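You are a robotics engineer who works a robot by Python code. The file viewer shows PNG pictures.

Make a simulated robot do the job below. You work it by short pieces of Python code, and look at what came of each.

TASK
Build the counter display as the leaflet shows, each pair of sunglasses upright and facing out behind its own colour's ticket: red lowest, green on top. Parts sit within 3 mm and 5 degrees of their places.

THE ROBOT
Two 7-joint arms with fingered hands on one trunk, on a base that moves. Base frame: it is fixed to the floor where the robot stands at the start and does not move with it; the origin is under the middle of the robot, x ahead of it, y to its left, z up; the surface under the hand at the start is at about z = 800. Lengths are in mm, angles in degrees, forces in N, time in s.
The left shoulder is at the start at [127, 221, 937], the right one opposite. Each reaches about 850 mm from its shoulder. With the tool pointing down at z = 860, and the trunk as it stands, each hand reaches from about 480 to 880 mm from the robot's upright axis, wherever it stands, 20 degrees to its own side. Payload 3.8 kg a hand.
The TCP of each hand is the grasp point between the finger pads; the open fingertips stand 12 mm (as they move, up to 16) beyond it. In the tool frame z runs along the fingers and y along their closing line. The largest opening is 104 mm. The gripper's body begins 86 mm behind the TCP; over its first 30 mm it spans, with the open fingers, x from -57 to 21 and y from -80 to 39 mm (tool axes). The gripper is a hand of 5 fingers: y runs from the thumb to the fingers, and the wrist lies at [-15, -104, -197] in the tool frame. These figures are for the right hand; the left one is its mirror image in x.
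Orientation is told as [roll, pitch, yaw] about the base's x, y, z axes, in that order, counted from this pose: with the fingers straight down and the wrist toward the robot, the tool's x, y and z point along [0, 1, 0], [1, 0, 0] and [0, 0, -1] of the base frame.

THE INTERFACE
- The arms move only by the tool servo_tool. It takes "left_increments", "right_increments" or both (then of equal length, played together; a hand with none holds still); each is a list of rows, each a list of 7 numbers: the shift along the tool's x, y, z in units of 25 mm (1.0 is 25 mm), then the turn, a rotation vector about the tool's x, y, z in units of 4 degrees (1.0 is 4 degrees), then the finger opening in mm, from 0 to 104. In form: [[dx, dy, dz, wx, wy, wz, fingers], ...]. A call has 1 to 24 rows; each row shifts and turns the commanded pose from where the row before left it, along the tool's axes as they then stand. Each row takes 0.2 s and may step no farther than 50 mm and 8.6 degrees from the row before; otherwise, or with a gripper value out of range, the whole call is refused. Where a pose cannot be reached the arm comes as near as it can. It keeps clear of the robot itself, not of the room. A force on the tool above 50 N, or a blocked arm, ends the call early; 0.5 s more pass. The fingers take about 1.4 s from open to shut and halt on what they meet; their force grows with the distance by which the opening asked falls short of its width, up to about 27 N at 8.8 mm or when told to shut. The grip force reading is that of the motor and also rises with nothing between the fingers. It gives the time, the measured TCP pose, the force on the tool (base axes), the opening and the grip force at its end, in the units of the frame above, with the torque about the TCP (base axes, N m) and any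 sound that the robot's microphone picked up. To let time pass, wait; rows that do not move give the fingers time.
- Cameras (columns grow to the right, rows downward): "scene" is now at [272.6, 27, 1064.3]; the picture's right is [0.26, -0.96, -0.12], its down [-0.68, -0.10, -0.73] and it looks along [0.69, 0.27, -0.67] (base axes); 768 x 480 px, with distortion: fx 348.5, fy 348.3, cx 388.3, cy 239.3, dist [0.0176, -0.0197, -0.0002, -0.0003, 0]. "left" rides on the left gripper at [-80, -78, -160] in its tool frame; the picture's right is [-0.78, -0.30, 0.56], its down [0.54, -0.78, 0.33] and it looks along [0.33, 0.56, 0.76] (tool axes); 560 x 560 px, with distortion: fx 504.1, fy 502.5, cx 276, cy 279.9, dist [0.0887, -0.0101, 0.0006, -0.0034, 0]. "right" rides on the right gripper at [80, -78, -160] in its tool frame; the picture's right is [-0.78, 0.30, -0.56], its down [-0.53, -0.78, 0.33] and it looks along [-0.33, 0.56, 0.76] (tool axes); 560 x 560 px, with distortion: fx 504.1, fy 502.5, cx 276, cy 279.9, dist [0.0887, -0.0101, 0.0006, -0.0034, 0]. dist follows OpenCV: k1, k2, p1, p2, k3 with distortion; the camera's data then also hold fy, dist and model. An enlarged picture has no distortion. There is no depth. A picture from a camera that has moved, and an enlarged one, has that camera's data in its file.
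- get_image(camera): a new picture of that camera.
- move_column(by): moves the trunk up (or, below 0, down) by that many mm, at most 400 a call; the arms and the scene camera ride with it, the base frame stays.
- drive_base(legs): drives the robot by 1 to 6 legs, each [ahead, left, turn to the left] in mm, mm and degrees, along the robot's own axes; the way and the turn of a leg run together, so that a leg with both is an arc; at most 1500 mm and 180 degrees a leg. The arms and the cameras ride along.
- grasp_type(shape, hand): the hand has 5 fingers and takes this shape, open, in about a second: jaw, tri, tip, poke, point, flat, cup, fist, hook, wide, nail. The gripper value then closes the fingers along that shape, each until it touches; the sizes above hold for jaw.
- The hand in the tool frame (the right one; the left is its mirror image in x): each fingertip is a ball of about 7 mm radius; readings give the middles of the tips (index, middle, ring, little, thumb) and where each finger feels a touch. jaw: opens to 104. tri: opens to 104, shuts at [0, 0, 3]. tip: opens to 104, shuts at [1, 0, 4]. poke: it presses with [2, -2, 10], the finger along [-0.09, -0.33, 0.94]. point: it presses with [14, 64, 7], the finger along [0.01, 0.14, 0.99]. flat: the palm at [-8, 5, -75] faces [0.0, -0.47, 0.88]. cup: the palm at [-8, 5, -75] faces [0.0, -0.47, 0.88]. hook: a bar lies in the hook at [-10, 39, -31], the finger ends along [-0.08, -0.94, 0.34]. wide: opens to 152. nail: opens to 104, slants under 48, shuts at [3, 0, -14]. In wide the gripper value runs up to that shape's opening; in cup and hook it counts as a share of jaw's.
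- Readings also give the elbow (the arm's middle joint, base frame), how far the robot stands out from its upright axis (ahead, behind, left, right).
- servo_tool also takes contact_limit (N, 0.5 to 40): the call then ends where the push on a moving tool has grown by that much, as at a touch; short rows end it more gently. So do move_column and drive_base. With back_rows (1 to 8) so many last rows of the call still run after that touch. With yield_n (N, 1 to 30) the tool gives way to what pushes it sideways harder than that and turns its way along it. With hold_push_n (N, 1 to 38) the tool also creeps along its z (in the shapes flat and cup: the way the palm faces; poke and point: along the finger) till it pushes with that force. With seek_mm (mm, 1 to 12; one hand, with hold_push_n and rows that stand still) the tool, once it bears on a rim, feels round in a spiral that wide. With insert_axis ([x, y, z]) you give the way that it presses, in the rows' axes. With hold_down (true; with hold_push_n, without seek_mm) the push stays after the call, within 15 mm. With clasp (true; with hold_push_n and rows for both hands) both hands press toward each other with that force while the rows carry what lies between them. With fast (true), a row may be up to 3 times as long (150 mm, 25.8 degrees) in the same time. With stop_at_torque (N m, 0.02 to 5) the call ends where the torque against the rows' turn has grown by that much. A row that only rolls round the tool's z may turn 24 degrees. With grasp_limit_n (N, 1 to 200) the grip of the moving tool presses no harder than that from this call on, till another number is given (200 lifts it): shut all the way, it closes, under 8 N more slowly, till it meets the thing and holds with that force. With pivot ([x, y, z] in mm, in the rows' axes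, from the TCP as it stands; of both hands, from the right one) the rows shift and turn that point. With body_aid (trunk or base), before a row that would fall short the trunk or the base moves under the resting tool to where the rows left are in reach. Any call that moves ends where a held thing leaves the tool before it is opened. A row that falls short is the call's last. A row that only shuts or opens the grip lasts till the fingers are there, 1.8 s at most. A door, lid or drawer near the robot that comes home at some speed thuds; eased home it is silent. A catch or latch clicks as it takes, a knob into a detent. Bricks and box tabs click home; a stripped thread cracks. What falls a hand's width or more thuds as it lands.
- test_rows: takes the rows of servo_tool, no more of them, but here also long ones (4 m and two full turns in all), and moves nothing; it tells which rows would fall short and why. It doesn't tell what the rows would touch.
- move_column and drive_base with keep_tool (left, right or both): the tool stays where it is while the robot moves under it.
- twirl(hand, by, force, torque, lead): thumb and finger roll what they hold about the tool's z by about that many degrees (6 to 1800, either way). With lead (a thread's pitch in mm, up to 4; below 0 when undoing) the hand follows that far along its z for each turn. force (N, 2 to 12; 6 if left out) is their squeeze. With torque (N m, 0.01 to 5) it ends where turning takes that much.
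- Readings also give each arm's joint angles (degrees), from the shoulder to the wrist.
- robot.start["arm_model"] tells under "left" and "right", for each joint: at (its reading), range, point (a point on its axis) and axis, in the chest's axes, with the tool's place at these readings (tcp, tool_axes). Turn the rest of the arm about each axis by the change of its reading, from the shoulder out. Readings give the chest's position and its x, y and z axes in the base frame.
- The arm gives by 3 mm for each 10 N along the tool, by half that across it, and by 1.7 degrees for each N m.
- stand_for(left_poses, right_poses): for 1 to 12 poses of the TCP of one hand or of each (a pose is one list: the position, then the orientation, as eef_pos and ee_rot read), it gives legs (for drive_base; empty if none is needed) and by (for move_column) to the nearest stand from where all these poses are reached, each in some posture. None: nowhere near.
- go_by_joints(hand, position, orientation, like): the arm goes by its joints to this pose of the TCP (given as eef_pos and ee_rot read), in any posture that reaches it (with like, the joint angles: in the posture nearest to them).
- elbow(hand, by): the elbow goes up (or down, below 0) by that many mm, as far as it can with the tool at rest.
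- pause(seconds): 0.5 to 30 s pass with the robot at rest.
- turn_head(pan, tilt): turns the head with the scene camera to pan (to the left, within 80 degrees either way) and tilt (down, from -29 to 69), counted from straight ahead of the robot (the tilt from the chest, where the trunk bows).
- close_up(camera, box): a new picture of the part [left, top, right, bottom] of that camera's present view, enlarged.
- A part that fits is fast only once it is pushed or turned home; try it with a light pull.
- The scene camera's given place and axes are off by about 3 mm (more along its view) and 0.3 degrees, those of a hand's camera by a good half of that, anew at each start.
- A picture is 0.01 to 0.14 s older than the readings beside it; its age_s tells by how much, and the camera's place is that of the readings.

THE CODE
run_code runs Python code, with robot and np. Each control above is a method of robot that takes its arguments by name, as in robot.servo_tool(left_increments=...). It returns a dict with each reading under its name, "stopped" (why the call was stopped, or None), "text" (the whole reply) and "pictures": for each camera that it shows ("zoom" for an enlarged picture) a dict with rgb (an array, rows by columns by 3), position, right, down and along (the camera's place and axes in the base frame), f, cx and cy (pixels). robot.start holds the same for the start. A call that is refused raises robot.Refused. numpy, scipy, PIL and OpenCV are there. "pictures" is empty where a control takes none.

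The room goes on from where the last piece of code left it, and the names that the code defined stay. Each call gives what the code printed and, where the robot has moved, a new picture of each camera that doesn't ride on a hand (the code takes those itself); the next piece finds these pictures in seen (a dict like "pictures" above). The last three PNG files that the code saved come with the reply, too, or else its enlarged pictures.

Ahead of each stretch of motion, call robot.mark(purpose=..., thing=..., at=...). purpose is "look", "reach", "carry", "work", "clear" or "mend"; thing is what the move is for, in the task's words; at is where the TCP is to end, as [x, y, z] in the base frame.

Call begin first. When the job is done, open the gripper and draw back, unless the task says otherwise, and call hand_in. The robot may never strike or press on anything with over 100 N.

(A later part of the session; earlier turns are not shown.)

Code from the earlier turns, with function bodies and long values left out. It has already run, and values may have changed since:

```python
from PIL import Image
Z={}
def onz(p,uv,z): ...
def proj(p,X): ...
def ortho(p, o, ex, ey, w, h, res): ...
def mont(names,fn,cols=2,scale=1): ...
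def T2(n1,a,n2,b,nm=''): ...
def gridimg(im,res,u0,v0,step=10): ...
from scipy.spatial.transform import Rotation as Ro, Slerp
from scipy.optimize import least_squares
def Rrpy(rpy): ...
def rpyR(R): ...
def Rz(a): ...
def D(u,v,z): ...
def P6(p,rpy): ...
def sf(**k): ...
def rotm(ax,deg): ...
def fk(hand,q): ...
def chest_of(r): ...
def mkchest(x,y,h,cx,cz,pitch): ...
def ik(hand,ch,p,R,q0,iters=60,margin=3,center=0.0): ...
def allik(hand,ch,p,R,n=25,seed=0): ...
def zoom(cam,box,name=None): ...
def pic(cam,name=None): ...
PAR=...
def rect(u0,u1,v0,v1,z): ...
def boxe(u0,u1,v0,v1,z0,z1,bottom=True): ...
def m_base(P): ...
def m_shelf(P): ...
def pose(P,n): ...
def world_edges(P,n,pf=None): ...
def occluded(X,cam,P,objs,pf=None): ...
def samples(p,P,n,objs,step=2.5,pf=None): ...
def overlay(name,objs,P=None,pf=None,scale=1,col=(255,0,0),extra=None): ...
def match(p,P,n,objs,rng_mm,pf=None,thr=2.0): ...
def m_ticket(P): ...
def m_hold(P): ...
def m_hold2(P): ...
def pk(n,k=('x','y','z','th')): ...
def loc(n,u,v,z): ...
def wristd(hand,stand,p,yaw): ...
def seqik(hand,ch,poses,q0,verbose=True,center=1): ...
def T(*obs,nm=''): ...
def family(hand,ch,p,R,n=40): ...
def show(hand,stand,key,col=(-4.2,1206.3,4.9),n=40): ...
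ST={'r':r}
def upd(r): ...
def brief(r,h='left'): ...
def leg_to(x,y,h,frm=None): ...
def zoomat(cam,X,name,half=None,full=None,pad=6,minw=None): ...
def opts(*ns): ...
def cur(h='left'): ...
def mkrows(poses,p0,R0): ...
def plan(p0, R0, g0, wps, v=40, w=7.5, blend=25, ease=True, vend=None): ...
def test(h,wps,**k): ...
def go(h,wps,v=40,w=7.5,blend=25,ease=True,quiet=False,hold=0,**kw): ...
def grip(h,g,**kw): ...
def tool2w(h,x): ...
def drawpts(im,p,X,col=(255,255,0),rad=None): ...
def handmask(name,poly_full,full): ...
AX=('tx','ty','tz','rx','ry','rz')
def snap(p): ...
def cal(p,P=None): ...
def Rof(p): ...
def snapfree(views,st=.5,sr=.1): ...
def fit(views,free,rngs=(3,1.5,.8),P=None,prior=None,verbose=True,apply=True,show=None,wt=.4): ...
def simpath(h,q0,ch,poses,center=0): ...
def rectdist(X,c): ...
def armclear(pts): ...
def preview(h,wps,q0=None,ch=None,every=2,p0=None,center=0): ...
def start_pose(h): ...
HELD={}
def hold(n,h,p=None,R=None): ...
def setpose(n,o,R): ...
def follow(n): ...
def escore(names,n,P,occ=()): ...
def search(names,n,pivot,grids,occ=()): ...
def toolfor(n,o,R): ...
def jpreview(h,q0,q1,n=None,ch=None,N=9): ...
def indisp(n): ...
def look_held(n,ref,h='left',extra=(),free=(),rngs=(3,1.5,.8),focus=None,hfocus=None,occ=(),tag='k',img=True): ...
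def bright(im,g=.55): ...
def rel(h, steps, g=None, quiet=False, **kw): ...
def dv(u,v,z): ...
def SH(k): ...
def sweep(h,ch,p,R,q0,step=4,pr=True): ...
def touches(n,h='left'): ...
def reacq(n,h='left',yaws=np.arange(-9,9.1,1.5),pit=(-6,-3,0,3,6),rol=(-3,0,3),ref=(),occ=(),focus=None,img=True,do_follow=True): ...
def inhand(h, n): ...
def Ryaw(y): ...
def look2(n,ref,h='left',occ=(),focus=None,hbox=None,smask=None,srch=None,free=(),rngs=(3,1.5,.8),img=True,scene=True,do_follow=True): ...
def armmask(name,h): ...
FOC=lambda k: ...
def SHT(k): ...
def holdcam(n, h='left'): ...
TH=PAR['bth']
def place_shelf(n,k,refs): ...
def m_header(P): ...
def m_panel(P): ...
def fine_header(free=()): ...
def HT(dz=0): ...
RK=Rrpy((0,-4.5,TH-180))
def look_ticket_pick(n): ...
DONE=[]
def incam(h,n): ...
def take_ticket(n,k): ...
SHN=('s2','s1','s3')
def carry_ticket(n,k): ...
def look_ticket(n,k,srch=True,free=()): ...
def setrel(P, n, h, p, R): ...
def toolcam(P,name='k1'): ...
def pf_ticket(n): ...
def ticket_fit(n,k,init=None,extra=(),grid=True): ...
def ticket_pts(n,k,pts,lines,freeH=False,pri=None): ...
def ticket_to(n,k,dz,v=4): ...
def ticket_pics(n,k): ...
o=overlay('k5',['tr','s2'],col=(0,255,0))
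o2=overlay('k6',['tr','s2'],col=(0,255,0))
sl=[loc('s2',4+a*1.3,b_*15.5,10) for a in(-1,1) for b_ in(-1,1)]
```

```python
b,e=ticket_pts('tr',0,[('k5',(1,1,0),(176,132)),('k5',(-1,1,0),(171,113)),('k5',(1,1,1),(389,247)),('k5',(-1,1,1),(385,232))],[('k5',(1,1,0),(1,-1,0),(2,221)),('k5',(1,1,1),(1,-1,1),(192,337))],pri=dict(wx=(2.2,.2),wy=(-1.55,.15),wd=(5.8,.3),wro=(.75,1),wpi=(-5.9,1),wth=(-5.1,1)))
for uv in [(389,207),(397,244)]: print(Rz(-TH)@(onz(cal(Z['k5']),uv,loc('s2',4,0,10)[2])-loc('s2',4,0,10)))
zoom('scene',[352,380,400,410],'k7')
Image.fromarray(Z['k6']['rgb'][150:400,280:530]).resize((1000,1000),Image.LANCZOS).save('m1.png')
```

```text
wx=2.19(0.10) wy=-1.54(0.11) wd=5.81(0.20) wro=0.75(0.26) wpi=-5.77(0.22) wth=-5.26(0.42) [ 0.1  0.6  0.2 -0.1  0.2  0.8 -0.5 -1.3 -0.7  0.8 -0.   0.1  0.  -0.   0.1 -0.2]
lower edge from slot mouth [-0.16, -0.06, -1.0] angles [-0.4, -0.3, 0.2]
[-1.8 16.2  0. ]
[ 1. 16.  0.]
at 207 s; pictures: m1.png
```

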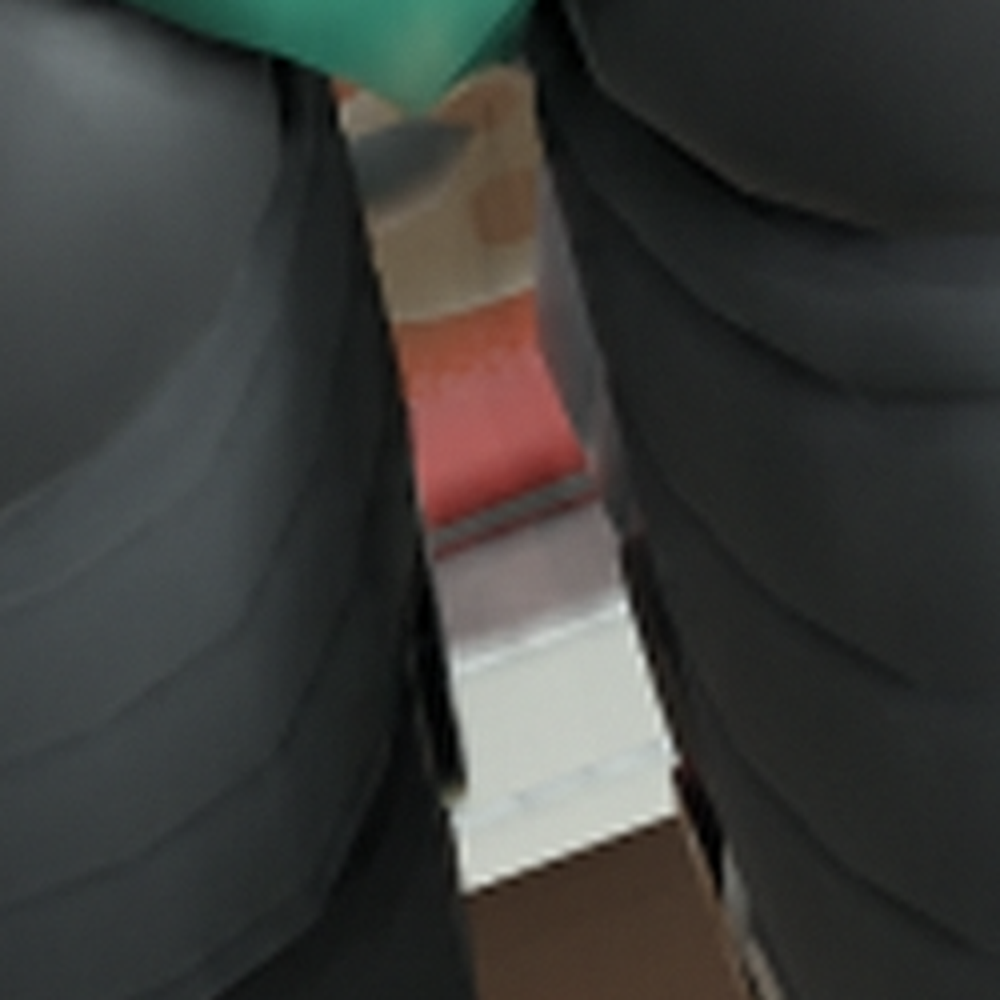

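```python
r=rel('left',[dv(0,.2,-.5),dv(0,.1,-1),dv(0,0,-1.3),dv(0,0,-1.5),dv(0,0,-1.5),dv(0,0,-1.2),dv(0,0,-1),dv(0,0,-1),dv(0,0,-1),dv(0,0,0)],contact_limit=4)
ticket_pics('tr',0)
Image.fromarray(Z['k5']['rgb']).resize((1120,1120),Image.LANCZOS).save('m2.png')
o,R=pose(PAR,'tr');os_,Rs=pose(PAR,'s2');print(Rs.T@(o-R[:,2]*PAR['iH']-os_)-[4,0,10])
```

```text
stop: None | pos [384.1, -4.3, 876.5] [0.8, -5.9, -167.1] F [-0.5, -0.6, 2.3] T [0.02, 0.0, 0.0] gap 0.2 grip 6.7 
   q [87.5, 70.1, -111.4, 131.2, 114.5, -58.7, -85.8] elbow [545.6, 315.4, 1180.0] base [131.1, 20.2, -36.9] chest [123.0, 25.6, 1209.5]
   >> left_touch: [[-8.0, -1.1, 3.4], [10.1, 0.9, 2.6], -, -, [0.2, -1.9, 3.4]]
   >> left joints allow a turn about the tool's z of: [160.0, -40.0]
   >> stops so far: 2
   moved [ 0.6  0.2 -7.7]

k1/s2:64,0.11 k1/s1:46,0.12 k3/s2:21,0.12 k5/s2:13,0.14 k4/s2:180,0.09
[-0.4  0.2 -9.2]
at 209 s; pictures: scene, m1.png, m2.png
```

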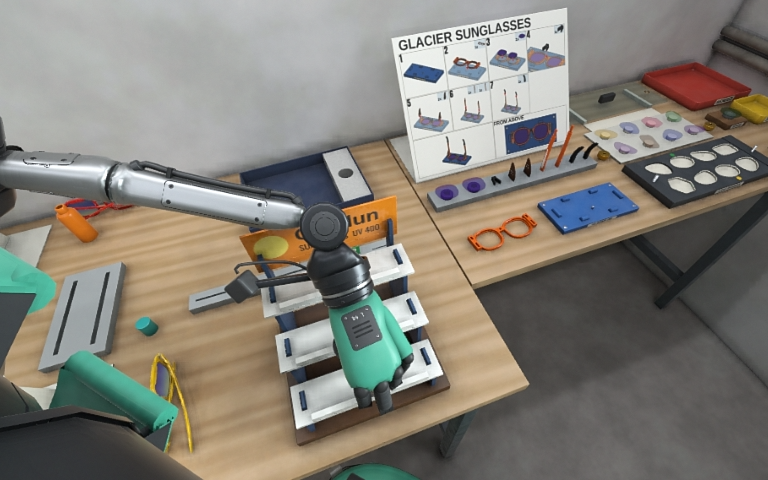

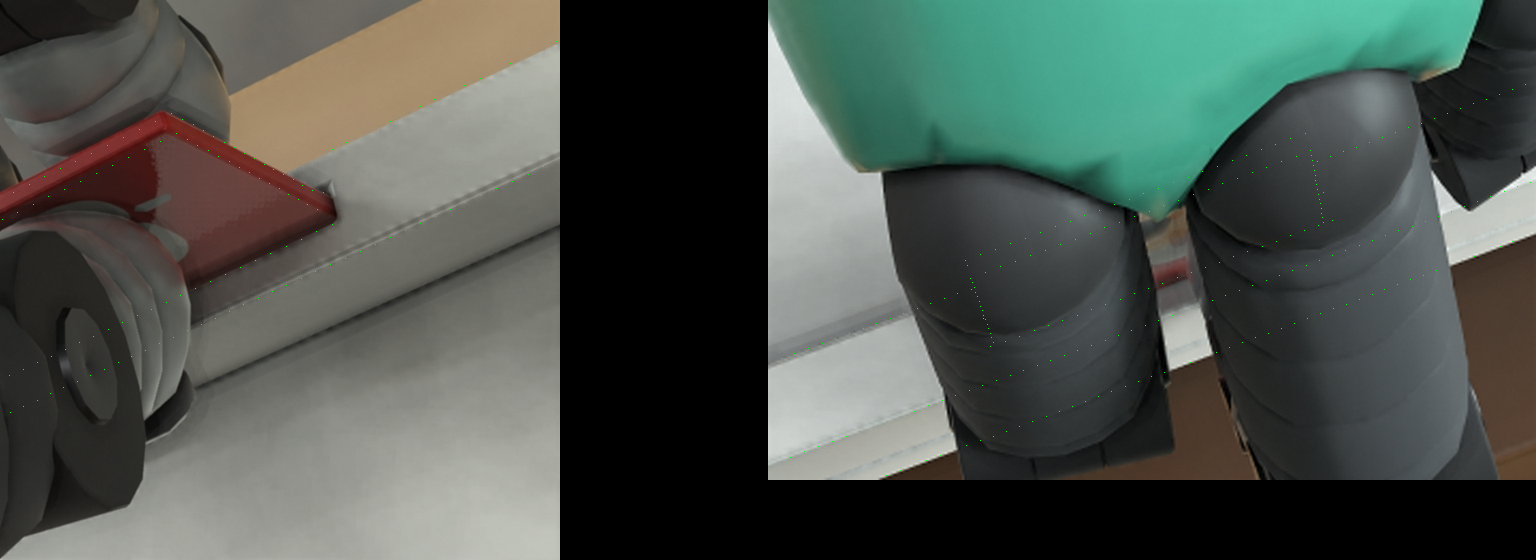

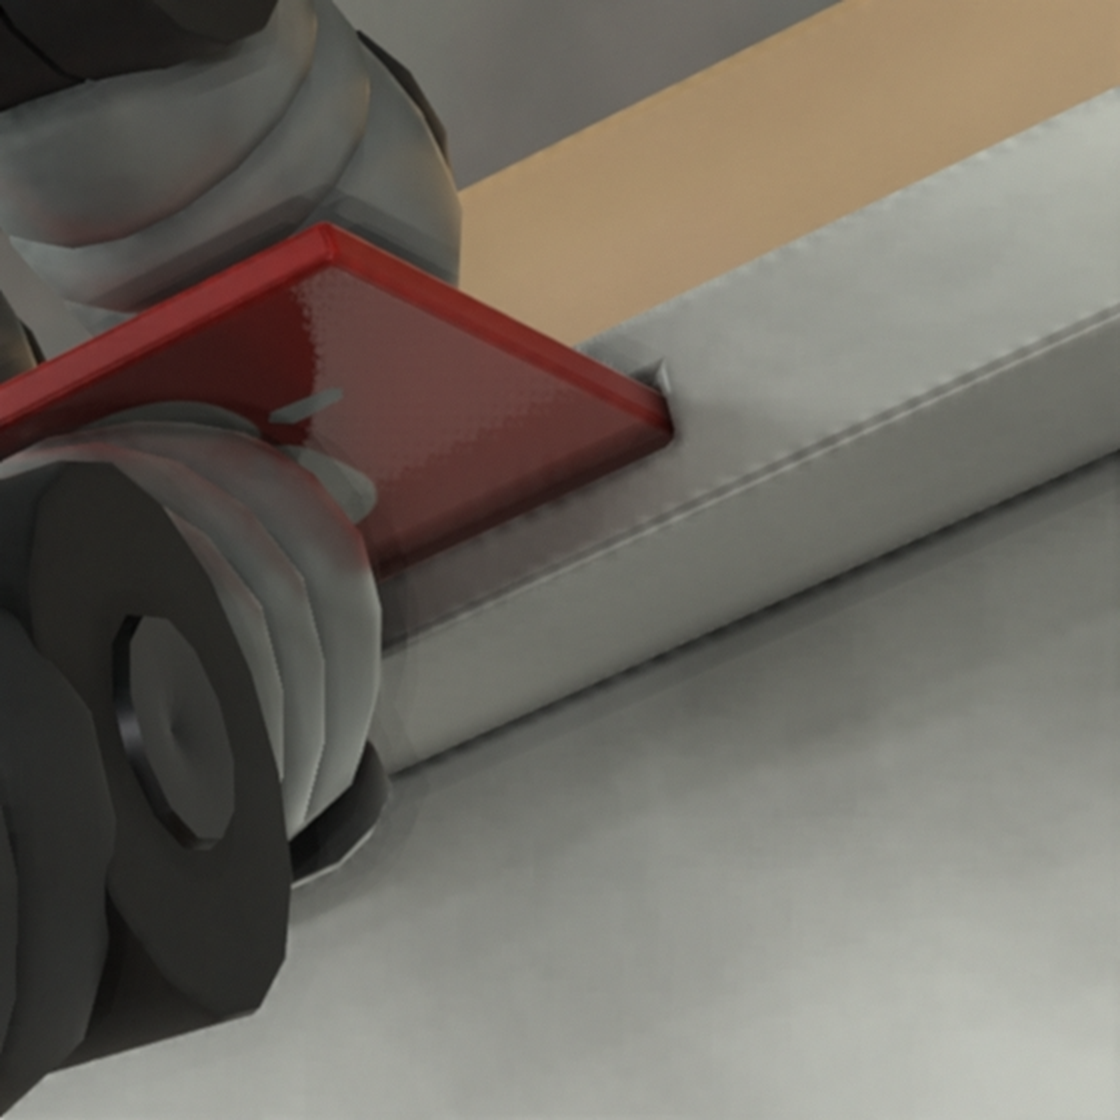

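```python
os_,Rs=pose(PAR,'s2');setpose('tr',os_+Rs@[4,0,2+PAR['iH']],Rs);HELD.pop('tr',None)
if isinstance(DONE,set): DONE.add('tr')
else: DONE.append('tr')
def release_ticket(n,k):
    robot.mark(purpose='clear',thing={'tr':'red','ty':'yellow','tg':'green'}[n]+' ticket',at=[float(x) for x in cur()[0]+dv(0,0,22)])
    r=rel('left',[dv(0,0,0),dv(0,0,0),dv(0,0,3),dv(0,0,8),dv(0,0,11)],g=[8,14,16,16,16],quiet=True);brief(r)
def wps_to_ticket(n,p):
    tgt=loc(n,0,0,-3.5)+[0,0,22]
    return [(p+dv(-6,0,25),RK,16),(np.r_[p[:2],0]+dv(-10,0,max(p[2]+70,1020)),RK,16),(D(40,0,1090)*[1,0,1]+[0,(p[1]+tgt[1])/2,0],RK,16),(np.r_[tgt[:2],1085]+dv(-10,0,0),RK,16),(np.r_[tgt[:2],1000]+dv(3,0,0),RK,16),(tgt,RK,16)]
w=wps_to_ticket('ty',cur()[0]+[0,0,22]);print([x[0] for x in w]);print(rpyR(RK))
q=preview('left',w,every=100)
```

```text
[array([378.2,  -5.1, 923.5]), array([ 374.2,   -5.6, 1020. ]), array([ 509.3,   17.9, 1090. ]), array([ 638.9,   38.8, 1085. ]), array([ 651.8,   40.4, 1000. ]), array([648.8,  40.1, 854.1])]
[   0.    -4.5 -172.6]
[379.  -5. 915.] [  92.   70. -108.  134.  117.  -64.  -83.] e0 elb [ 548.  313. 1191.] [149. 149. 199. 149.]
[649.  40. 854.] [  85.   59. -104.   75.  126.  -90. -127.] e0 elb [ 565.  265. 1170.] [166. 167. 237. 167.]
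at 209 s; pictures: none, as the robot has not moved
```

```python
release_ticket('tr',0)
robot.mark(purpose='reach',thing='yellow ticket',at=[float(x) for x in loc('ty',0,0,-3.5)])
r=go('left',wps_to_ticket('ty',cur()[0]),v=42,hold=2,blend=25)
look_ticket_pick('ty')
S=pic('scene');zoomat('scene',[loc('s2',4,0,18)],'k6',full=S,minw=128);Image.fromarray(overlay('k6',['tr','s2'],col=(0,255,0))).save('m2.png')
```

```text
stop: None | pos [384.7, -4.7, 897.3] [0.7, -5.9, -167.2] F [0.7, -0.2, 1.4] T [0.01, 0.01, 0.0] gap 16.6 grip 0.1 
   q [89.2, 71.6, -109.4, 133.2, 116.1, -60.9, -84.0] elbow [544.0, 322.9, 1184.3] base [131.1, 20.2, -36.9] chest [123.2, 25.6, 1209.4]
   >> left joints allow a turn about the tool's z of: [150.0, -30.0]
   >> stops so far: 2
stop: None | pos [646.8, 41.3, 853.3] [-0.2, -4.7, -172.4] F [-0.5, -0.3, 0.1] T [-0.02, 0.0, -0.02] gap 16.6 grip 0.1 
   q [84.2, 59.8, -103.2, 75.9, 125.7, -90.4, -125.9] elbow [564.3, 267.5, 1170.1] base [131.1, 20.2, -36.9] chest [123.1, 25.7, 1209.9]
   >> left joints allow a turn about the tool's z of: [70.0, -100.0]
   >> stops so far: 2
   off [-2.   1.2 -0.8]

k1/ty:31,0.24 k1/b:68,0.28 k1/A:21,0.22 k1/B:49,0.11 k3/ty:29,0.11 k4/b:118,0.64 k4/A:154,0.27 k4/B:142,0.22 k4/s1:238,0.18 k4/s2:228,0.21 k4/s3:227,0.16
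in hand [2.1, -4.49, 18.3] [-0.22, -4.23, 179.88]
at 216 s; pictures: scene, m1.png, m2.png
```

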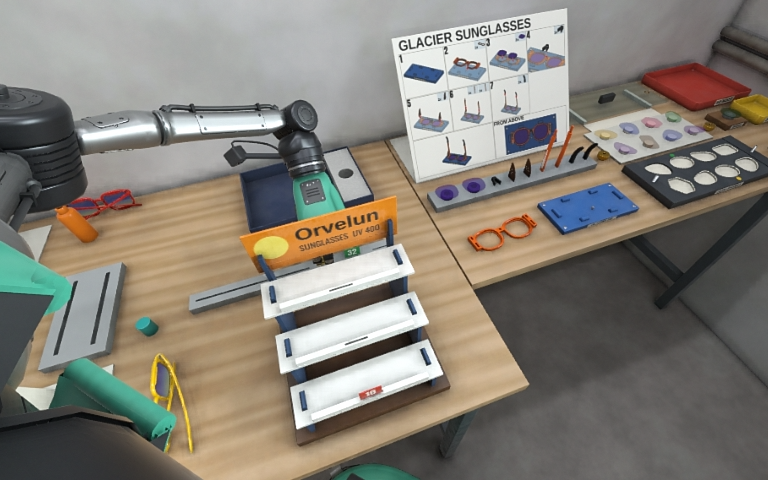

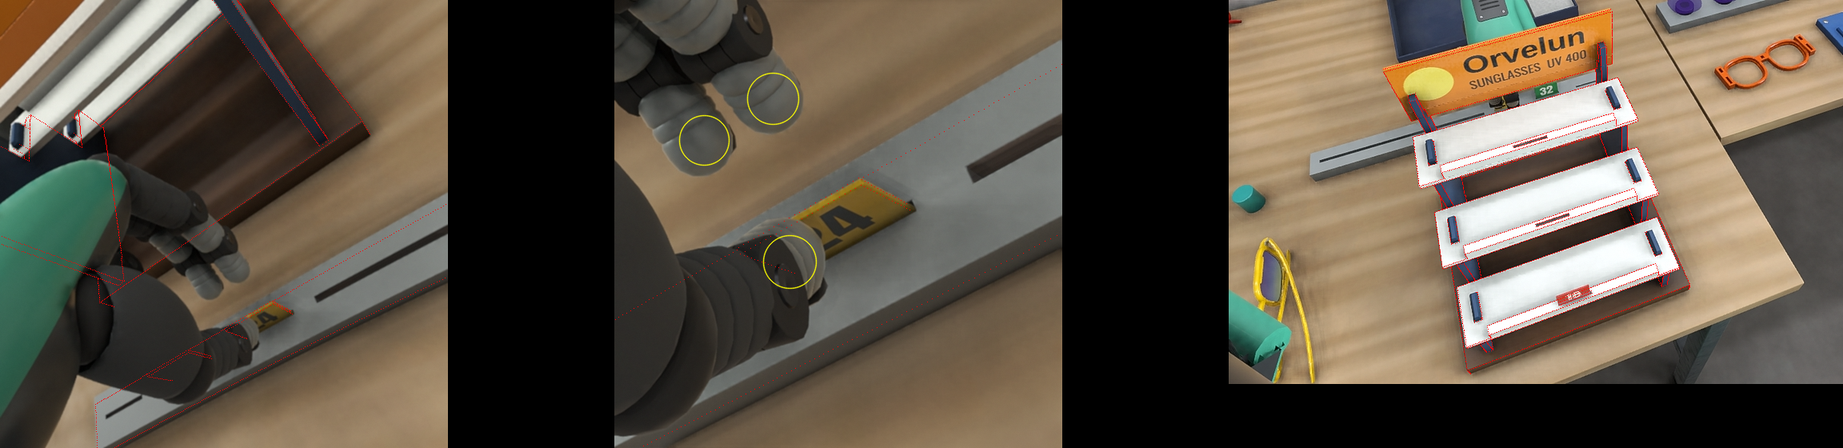

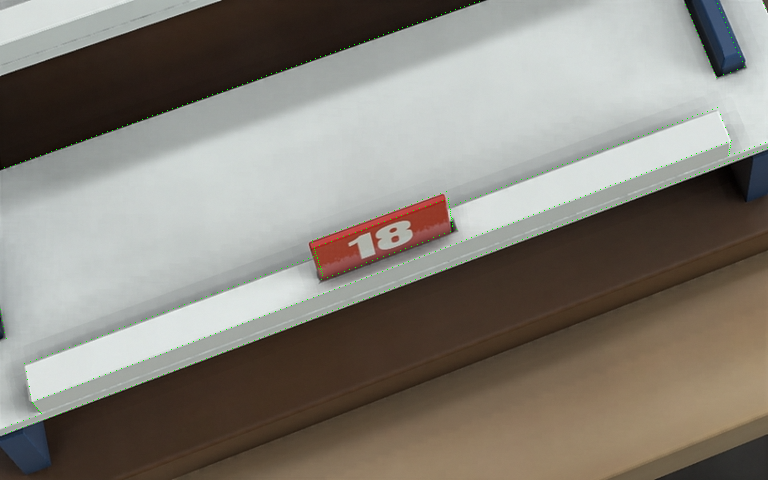

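```python
take_ticket('ty',1)
Image.fromarray(Z['k2']['rgb']).save('m2.png')
```

```text
shift [  2.7  -2.  -21.9]
stop: None | pos [650.0, 40.4, 833.2] [-0.2, -4.6, -172.4] F [-0.9, -0.8, 0.6] T [0.02, -0.02, -0.02] gap 0.1 grip 6.7 
   q [81.7, 57.6, -103.0, 72.5, 125.4, -89.1, -128.0] elbow [564.4, 258.4, 1157.7] base [131.1, 20.2, -36.9] chest [123.2, 25.6, 1209.9]
   >> left_touch: [[-8.2, 0.4, 4.2], [8.7, 0.5, 4.3], -, -, [0.4, -1.1, 2.7]]
   >> left joints allow a turn about the tool's z of: [60.0, -100.0]
   >> stops so far: 2
[[-7.8, 4.3, 3.4], [9.2, 6.0, 3.8], [24.4, -6.9, -59.1], [36.0, -8.0, -64.9], [0.3, -7.2, 2.8]]
stop: None | pos [651.0, 39.4, 863.6] [-0.2, -4.6, -172.4] F [0.3, -0.2, 0.3] T [0.0, 0.01, 0.0] gap 0.1 grip 7.2 
   q [87.0, 59.9, -105.0, 76.1, 126.7, -91.0, -125.6] elbow [567.4, 267.9, 1176.6] base [131.2, 20.2, -36.9] chest [123.5, 25.0, 1207.5]
   >> left_touch: [[-8.9, -0.4, 4.3], [9.9, 1.2, 4.5], -, -, [-0.1, -1.5, 3.6]]
   >> left joints allow a turn about the tool's z of: [70.0, -260.0]
   >> stops so far: 2
at 220 s; pictures: scene, m1.png, m2.png
```

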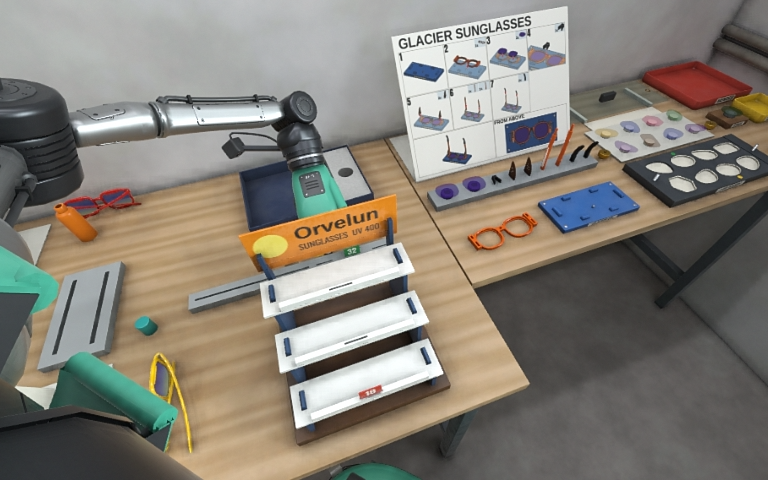

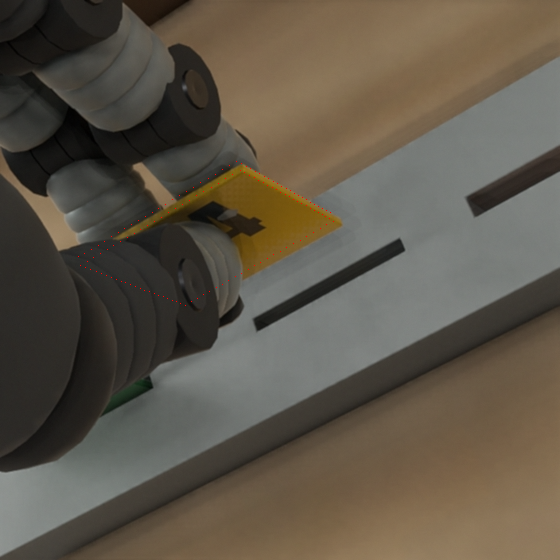

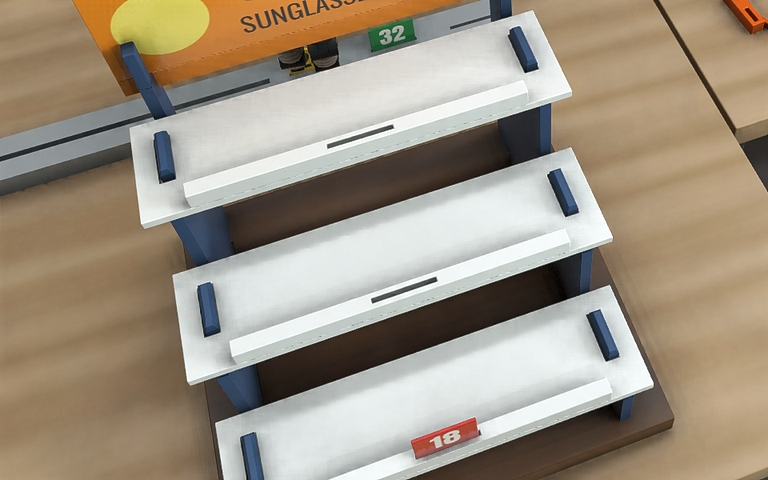

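```python
def carry_ticket(n,k,dz=6):
    p,R=cur();R2=Rrpy((0.5,-5.3,TH-180));tgt=loc(SHN[k],4,0,10+dz+PAR['iH']-3.5)
    wps=[(np.r_[p[:2],1000]+dv(3,0,0),R,0),(np.r_[p[:2],1085]+dv(-10,0,0),R,0),(D(70,0,1095)*[1,0,1]+[0,(p[1]+tgt[1])/2,0],R2,0),(np.r_[tgt[:2],0]+dv(-12,0,max(tgt[2]+110,1070 if k==2 else 1020)),R2,0),(tgt+dv(-8,0,35),R2,0),(tgt+dv(-2,0,0),R2,0)]
    q=preview('left',wps,every=100)
    r=go('left',wps,v=42,hold=2,blend=25)
carry_ticket('ty',1)
ticket_pics('ty',1)
Image.fromarray(Z['k5']['rgb']).resize((1120,1120),Image.LANCZOS).save('m2.png')
```

```text
[652.  40. 900.] [  91.   62. -104.   79.  127.  -94. -123.] e0 elb [ 564.  276. 1186.] [169. 170. 240. 170.]
[437.   1. 940.] [  96.   72. -106.  127.  125.  -74.  -91.] e0 elb [ 542.  324. 1199.] [150. 150. 202. 150.]
stop: None | pos [436.5, 1.9, 937.6] [0.4, -5.3, -172.6] F [0.4, -0.2, 0.8] T [-0.01, -0.04, -0.01] gap 0.1 grip 7.3 
   q [92.7, 72.3, -103.8, 126.4, 123.4, -74.2, -91.5] elbow [543.9, 324.0, 1197.8] base [131.1, 20.2, -36.9] chest [123.1, 26.9, 1212.6]
   >> left_touch: [[-8.6, 0.4, 4.4], [8.2, 0.6, 4.6], -, -, [-0.6, -1.7, 4.2]]
   >> left joints allow a turn about the tool's z of: [130.0, -50.0]
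   >> stops so far: 2
   off [-0.5  1.3 -2.1]

k1/s1:67,0.21 k1/s2:93,0.16 k1/s3:11,0.08 k3/s1:28,0.09 k5/s1:23,0.10 k4/s1:188,0.06
at 223 s; pictures: scene, m1.png, m2.png
```

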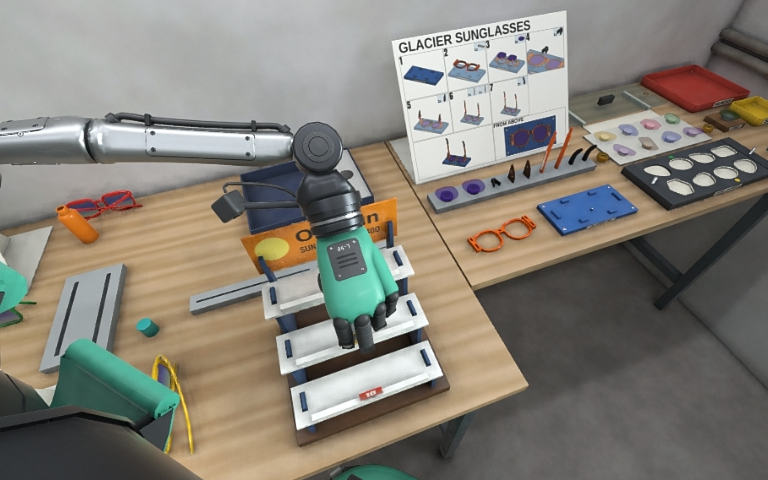

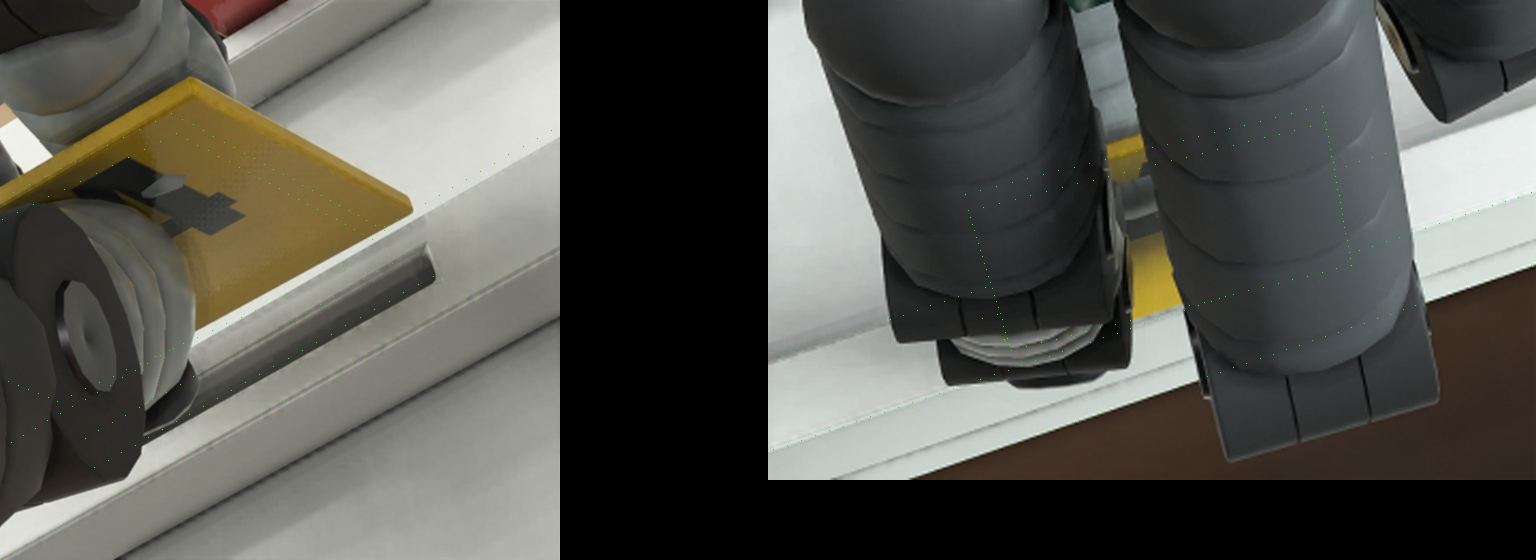

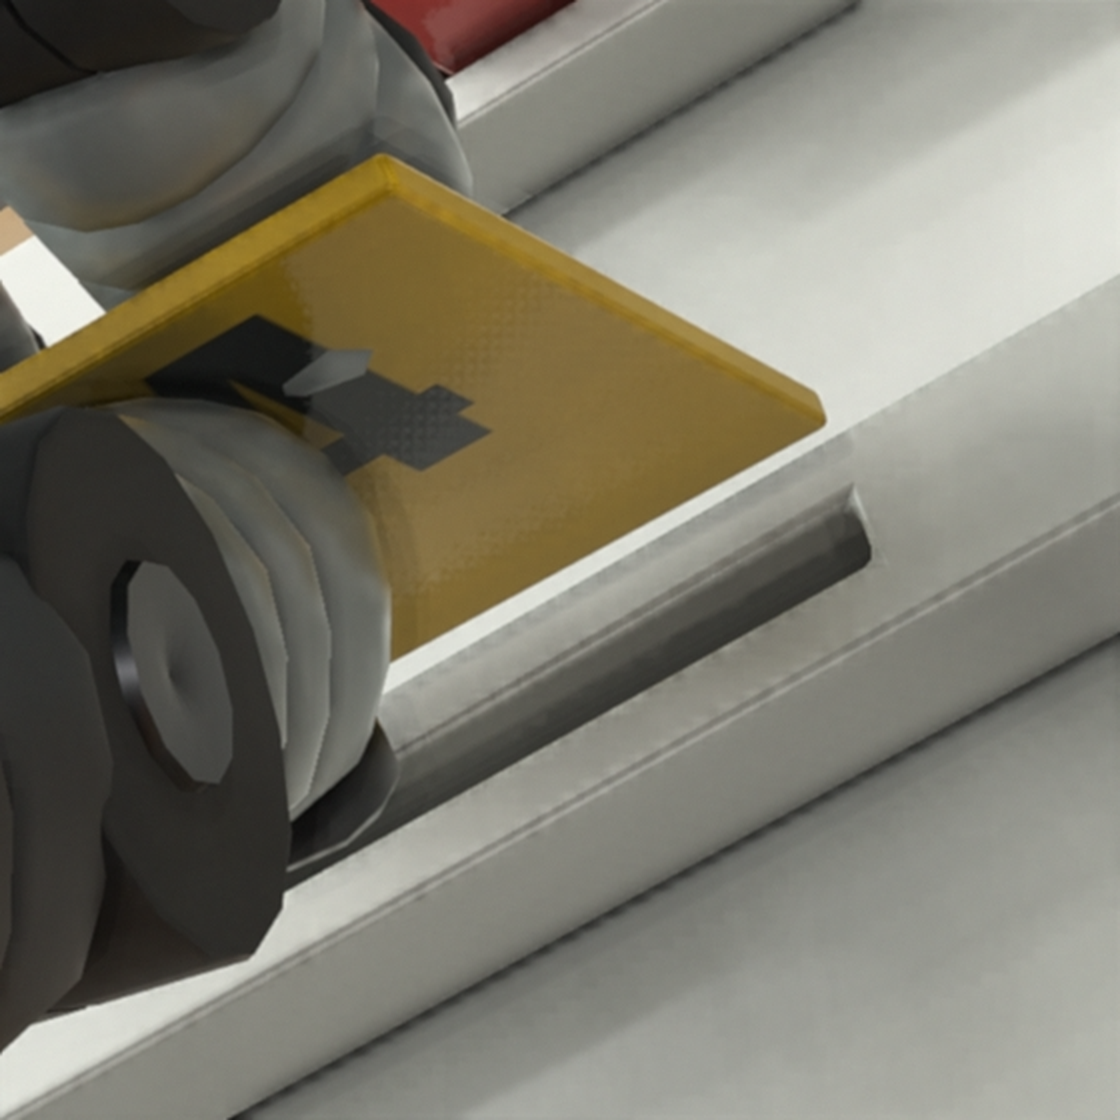

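```python
b,e=ticket_pts('ty',1,[('k5',(1,1,0),(196,95)),('k5',(-1,1,0),(191,76)),('k5',(1,1,1),(414,213)),('k5',(-1,1,1),(410,197))],[('k5',(1,1,0),(1,-1,0),(2,208)),('k5',(1,1,1),(1,-1,1),(196,329)),('k6',(-1,1,1),(-1,-1,1),(389,312)),('k6',(1,1,0),(1,-1,0),(356,140))],pri=dict(wx=(0,2),wy=(-1,2),wd=(6.6,1.5),wro=(0,4),wpi=(-4,10),wth=(0,10),iH=(28.5,1.5)))
for uv in [(427,241),(438,279)]: print(Rz(-TH)@(onz(cal(Z['k5']),uv,loc('s1',4,0,10)[2])-loc('s1',4,0,10)))
mont([overlay('k5',['ty','s1'],col=(0,255,0)),overlay('k6',['ty','s1'],col=(0,255,0))],'m1.png')
print(ST['r']['left_fingertips'])
os_,Rs=pose(PAR,'s1');pt,Rt=toolfor('ty',os_+Rs@[4,0,10+1.5+PAR['iH']],Rs);print(Rz(-TH)@(pt-cur()[0]),rpyR(Rt))
```

```text
wx=-0.85(0.09) wy=-1.80(0.08) wd=7.38(0.16) wro=1.23(0.27) wpi=-5.45(0.21) wth=-2.44(0.46) [ 0.8  1.1  0.2  0.6  0.2 -0.3 -1.2 -1.7  0.  -0.2  2.8 -2.5 -0.4 -0.4  0.5  0.3 -0.1 -0.2]
lower edge from slot mouth [-3.53, 2.25, 3.02] angles [0.5, -0.8, -2.3]
[-1.3 16.   0. ]
[ 1.6 15.7  0. ]
[[-8.6, 4.8, 4.1], [9.2, 6.0, 3.8], [25.0, -4.5, -65.1], [36.8, -6.9, -69.9], [0.3, -7.2, 2.8]]
[ 3.9 -2.  -1.5] [   0.9   -6.1 -170.3]
at 223 s; pictures: m1.png
```

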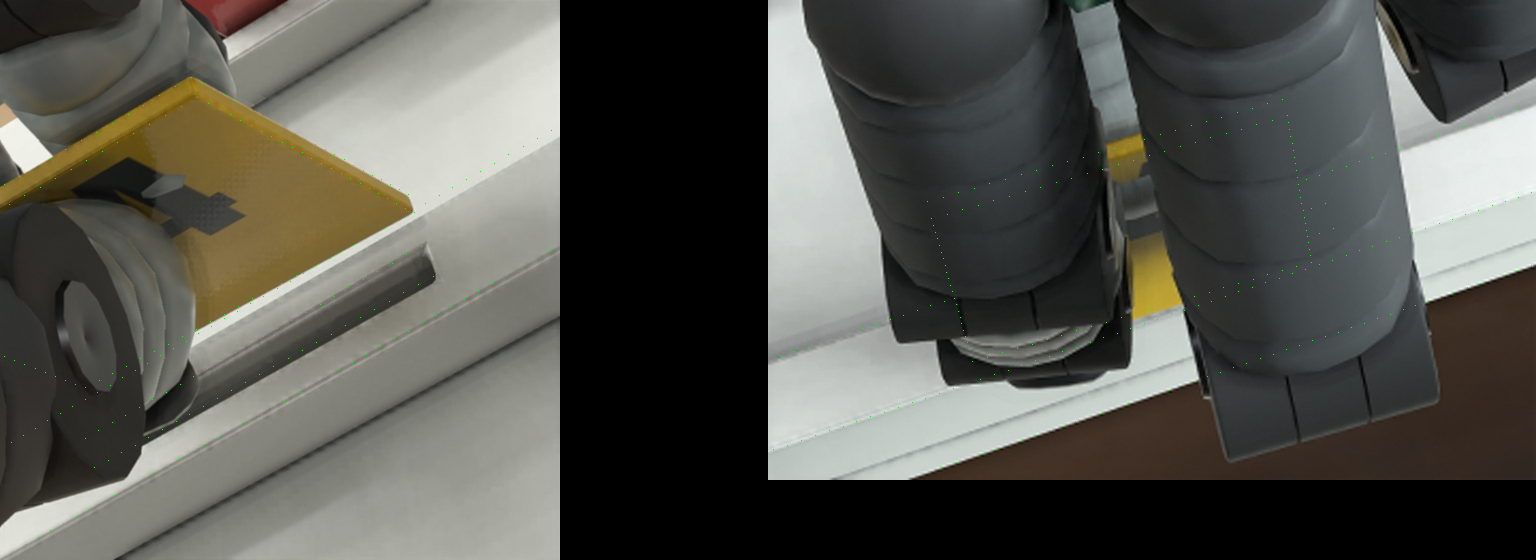

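```python
r=ticket_to('ty',1,1.8);brief(r)
ticket_pics('ty',1)
Image.fromarray(Z['k5']['rgb']).resize((1120,1120),Image.LANCZOS).save('m2.png')
o,R=pose(PAR,'ty');os_,Rs=pose(PAR,'s1');print(np.round(Rs.T@(o-R[:,2]*PAR['iH']-os_)-[4,0,10],2),Ro.from_matrix(Rs.T@R).as_euler('xyz',degrees=True))
```

```text
stop: None | pos [440.3, 0.3, 936.6] [1.1, -6.2, -170.4] F [-0.4, 0.3, -1.8] T [0.01, 0.0, -0.04] gap 0.1 grip 7.1 
   q [92.1, 73.5, -103.6, 125.8, 124.5, -73.2, -92.1] elbow [541.2, 329.6, 1198.6] base [131.1, 20.2, -36.9] chest [123.0, 26.9, 1212.6]
   >> left_touch: [[-9.3, -0.4, 4.8], [9.1, 1.1, 3.8], -, -, [0.9, -0.8, 3.6]]
   >> left joints allow a turn about the tool's z of: [130.0, -60.0]
   >> stops so far: 2

k1/s1:43,0.67 k1/s2:96,0.18 k1/s3:48,0.27 k3/s1:7,0.40 k5/s1:7,0.08 k4/s1:193,0.05
[0.7 0.3 3.5] [-0.2  0.5 -0. ]
at 224 s; pictures: scene, m1.png, m2.png
```

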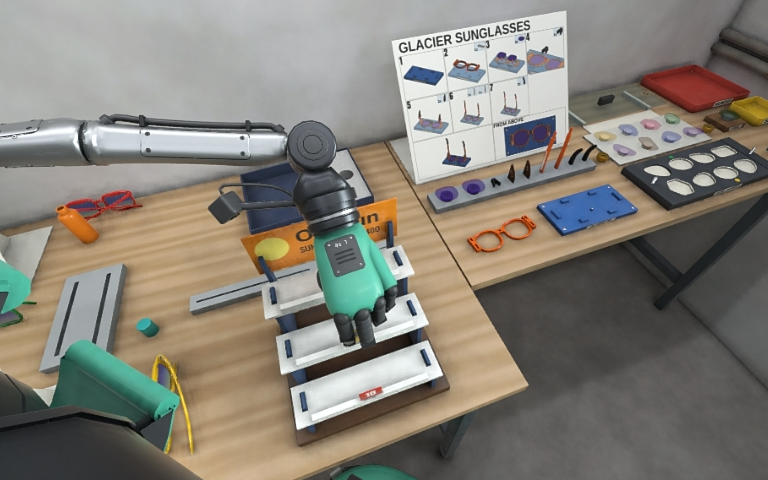

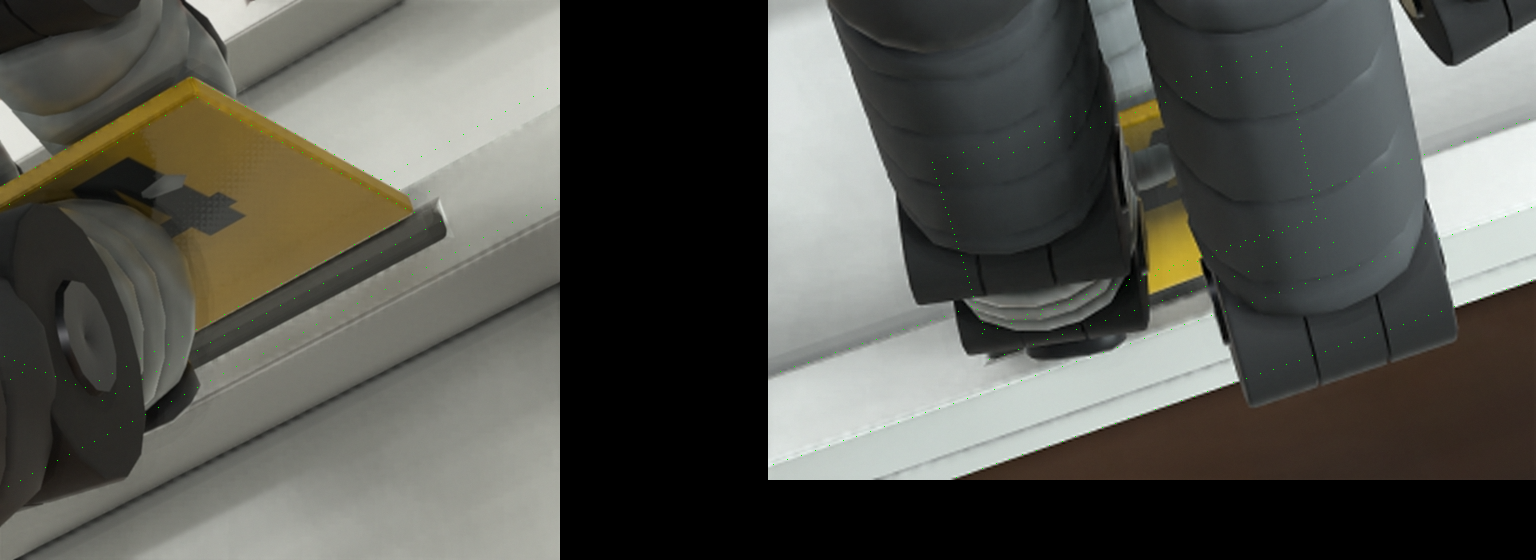

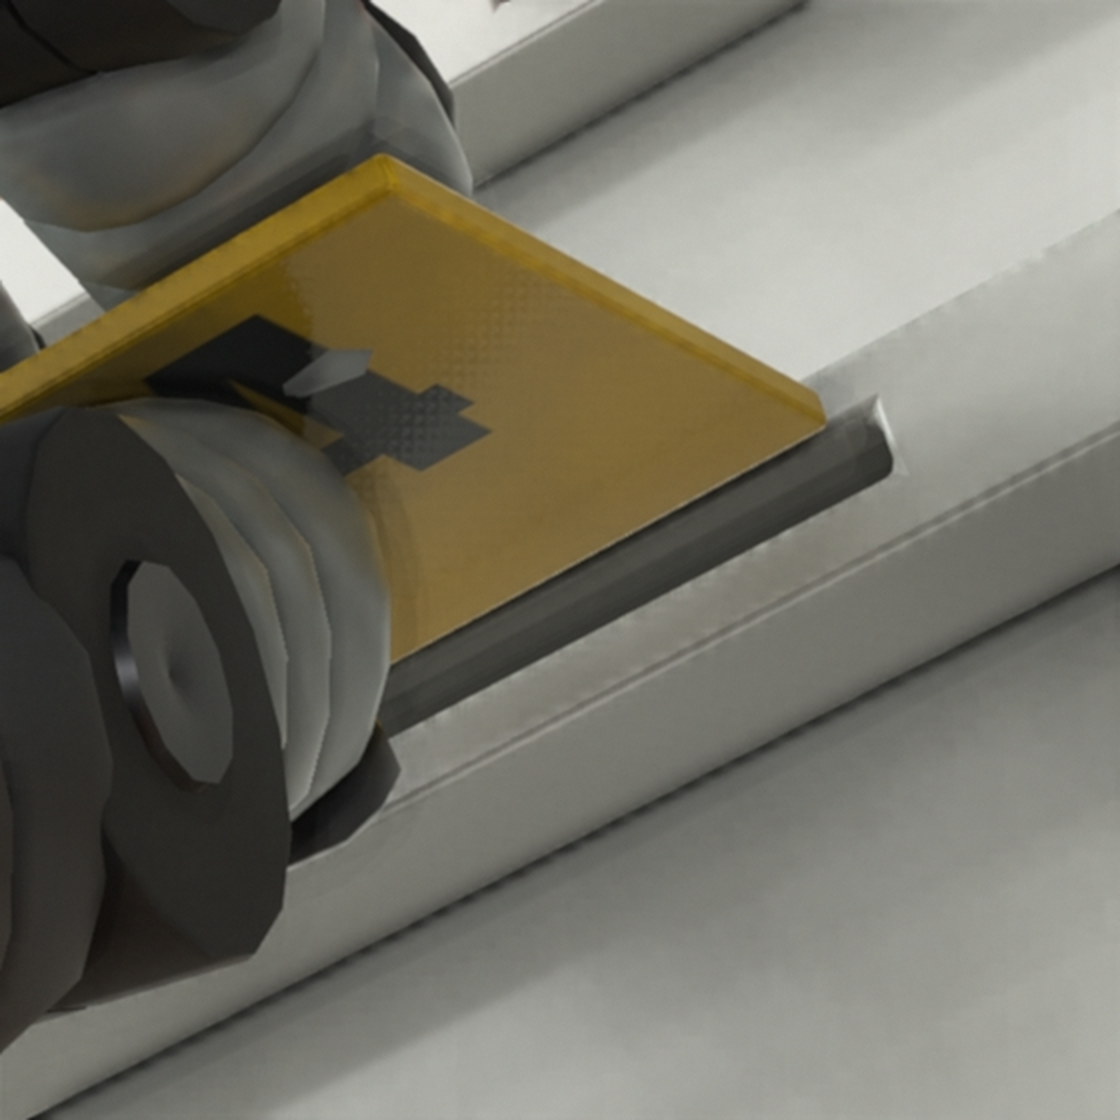

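```python
def refit(n,k,slotuv=None):
    sh=SHN[k];s=snap(Z['k1']);others=[x for x in SHN if x!=sh]
    for a in AX: PAR[s+a]=0.
    if slotuv is not None:
        def res(x):
            P=dict(PAR);P.update({s+a:v for a,v in zip(AX[:3],x)});q=cal(Z['k5'],P)
            return np.r_[((proj(q,np.array([loc(sh,4-1.4,16,10),loc(sh,4+1.5,15.8,10)]))-slotuv)/3).ravel(),x/1.0]
        so=least_squares(res,np.zeros(3));PAR.update({s+a:v for a,v in zip(AX[:3],so.x)});print('init',so.x)
    vs=[('k1',[sh]+others,[n,'A','B','b']),('k3',[sh],[n]+others),('k5',[sh],[n]+others),('k4',[sh],[n]+others)];SP=snapfree(vs,1.2,.15)
    setpose(n,*pf_ticket(n)(PAR,n))
    fit(vs,list(SP),prior=SP,rngs=(1,.8,.6));print([round(PAR[s+a],2) for a in AX])
    setpose(n,*pf_ticket(n)(PAR,n))
    mont([overlay('k1',[n]+list(SHN),col=(0,255,0)),overlay('k5',[n,sh],col=(0,255,0)),overlay('k6',[n,sh],col=(0,255,0))],'m1.png',cols=3)
refit('ty',1,np.array([(439,196),(449,233)]))
b,e=ticket_pts('ty',1,[('k5',(1,1,0),(196,95)),('k5',(-1,1,0),(191,76)),('k5',(1,1,1),(414,213)),('k5',(-1,1,1),(410,197))],[('k5',(1,1,0),(1,-1,0),(2,208)),('k5',(1,1,1),(1,-1,1),(196,329)),('k6',(-1,1,1),(-1,-1,1),(408,284)),('k6',(1,1,0),(1,-1,0),(370,105))],pri=dict(wx=(-.85,2),wy=(-1.8,2),wd=(7.4,1.5),wro=(1.2,4),wpi=(-5.4,10),wth=(-2.4,10),iH=(28.5,1.5)))
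for uv in [(439,196),(449,233)]: print(Rz(-TH)@(onz(cal(Z['k5']),uv,loc('s1',4,0,10)[2])-loc('s1',4,0,10)))
print(Rz(-TH)@(onz(cal(Z['k6']),(220,363),loc('s1',4,0,10)[2])-loc('s1',4,0,10)))
```

```text
init [ 0.4 -0.9  0.1]

k1/s1:65,0.14 k1/s2:88,0.25 k1/s3:15,0.07 k3/s1:24,0.21 k5/s1:19,0.25 k4/s1:193,0.05
[np.float64(0.31), np.float64(-1.77), np.float64(1.7), np.float64(-0.23), np.float64(0.16), np.float64(0.08)]
wx=-0.97(0.09) wy=-1.96(0.08) wd=7.67(0.16) wro=1.18(0.27) wpi=-5.35(0.21) wth=-2.43(0.46) [ 0.8  1.2  0.2  0.7  0.2 -0.4 -1.2 -1.8  0.1 -0.3  3.2 -2.8 -0.1 -0.1  0.2 -0.   0.  -0. ]
lower edge from slot mouth [-0.47, 0.42, 3.24] angles [-0.4, 0.2, -0.0]
[-1.5 16.2  0. ]
[ 1.4 16.   0. ]
[-1.5 15.7  0. ]
at 224 s; pictures: none, as the robot has not moved
```

```python
r=rel('left',[dv(.2,0,-1),dv(0,0,-1),dv(0,0,-.6),dv(0,0,0),dv(0,0,0)],contact_limit=3)
ticket_pics('ty',1)
Image.fromarray(Z['k5']['rgb']).resize((1120,1120),Image.LANCZOS).save('m2.png')
def tick_off(n,k):
    o,R=pose(PAR,n);os_,Rs=pose(PAR,SHN[k]);b=Rs.T@(o-R[:,2]*PAR['iH']-os_)-[4,0,10];print('edge',np.round(b,2).tolist(),np.round(Ro.from_matrix(Rs.T@R).as_euler('xyz',degrees=True),1).tolist());return b
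tick_off('ty',1)
```

```text
stop: None | pos [441.1, -0.5, 935.0] [1.1, -6.2, -170.4] F [-0.1, -0.3, 0.3] T [0.03, 0.02, 0.02] gap 0.1 grip 7.1 
   q [91.8, 73.2, -103.6, 125.4, 124.3, -73.0, -92.3] elbow [537.3, 328.6, 1195.6] base [131.1, 20.2, -36.9] chest [122.9, 26.9, 1212.6]
   >> left_touch: [[-8.8, 0.3, 3.6], [8.9, 0.9, 4.9], -, -, [-0.1, -0.3, 2.8]]
   >> left joints allow a turn about the tool's z of: [130.0, -60.0]
   >> stops so far: 2
   moved [ 0.7 -0.9 -1.6]

k1/s1:43,0.22 k1/s2:91,0.16 k1/s3:50,0.24 k3/s1:9,0.06 k5/s1:8,0.06 k4/s1:193,0.06
edge [1.12, -0.15, 1.16] [-0.2, 0.6, -0.0]
at 225 s; pictures: scene, m1.png, m2.png
```

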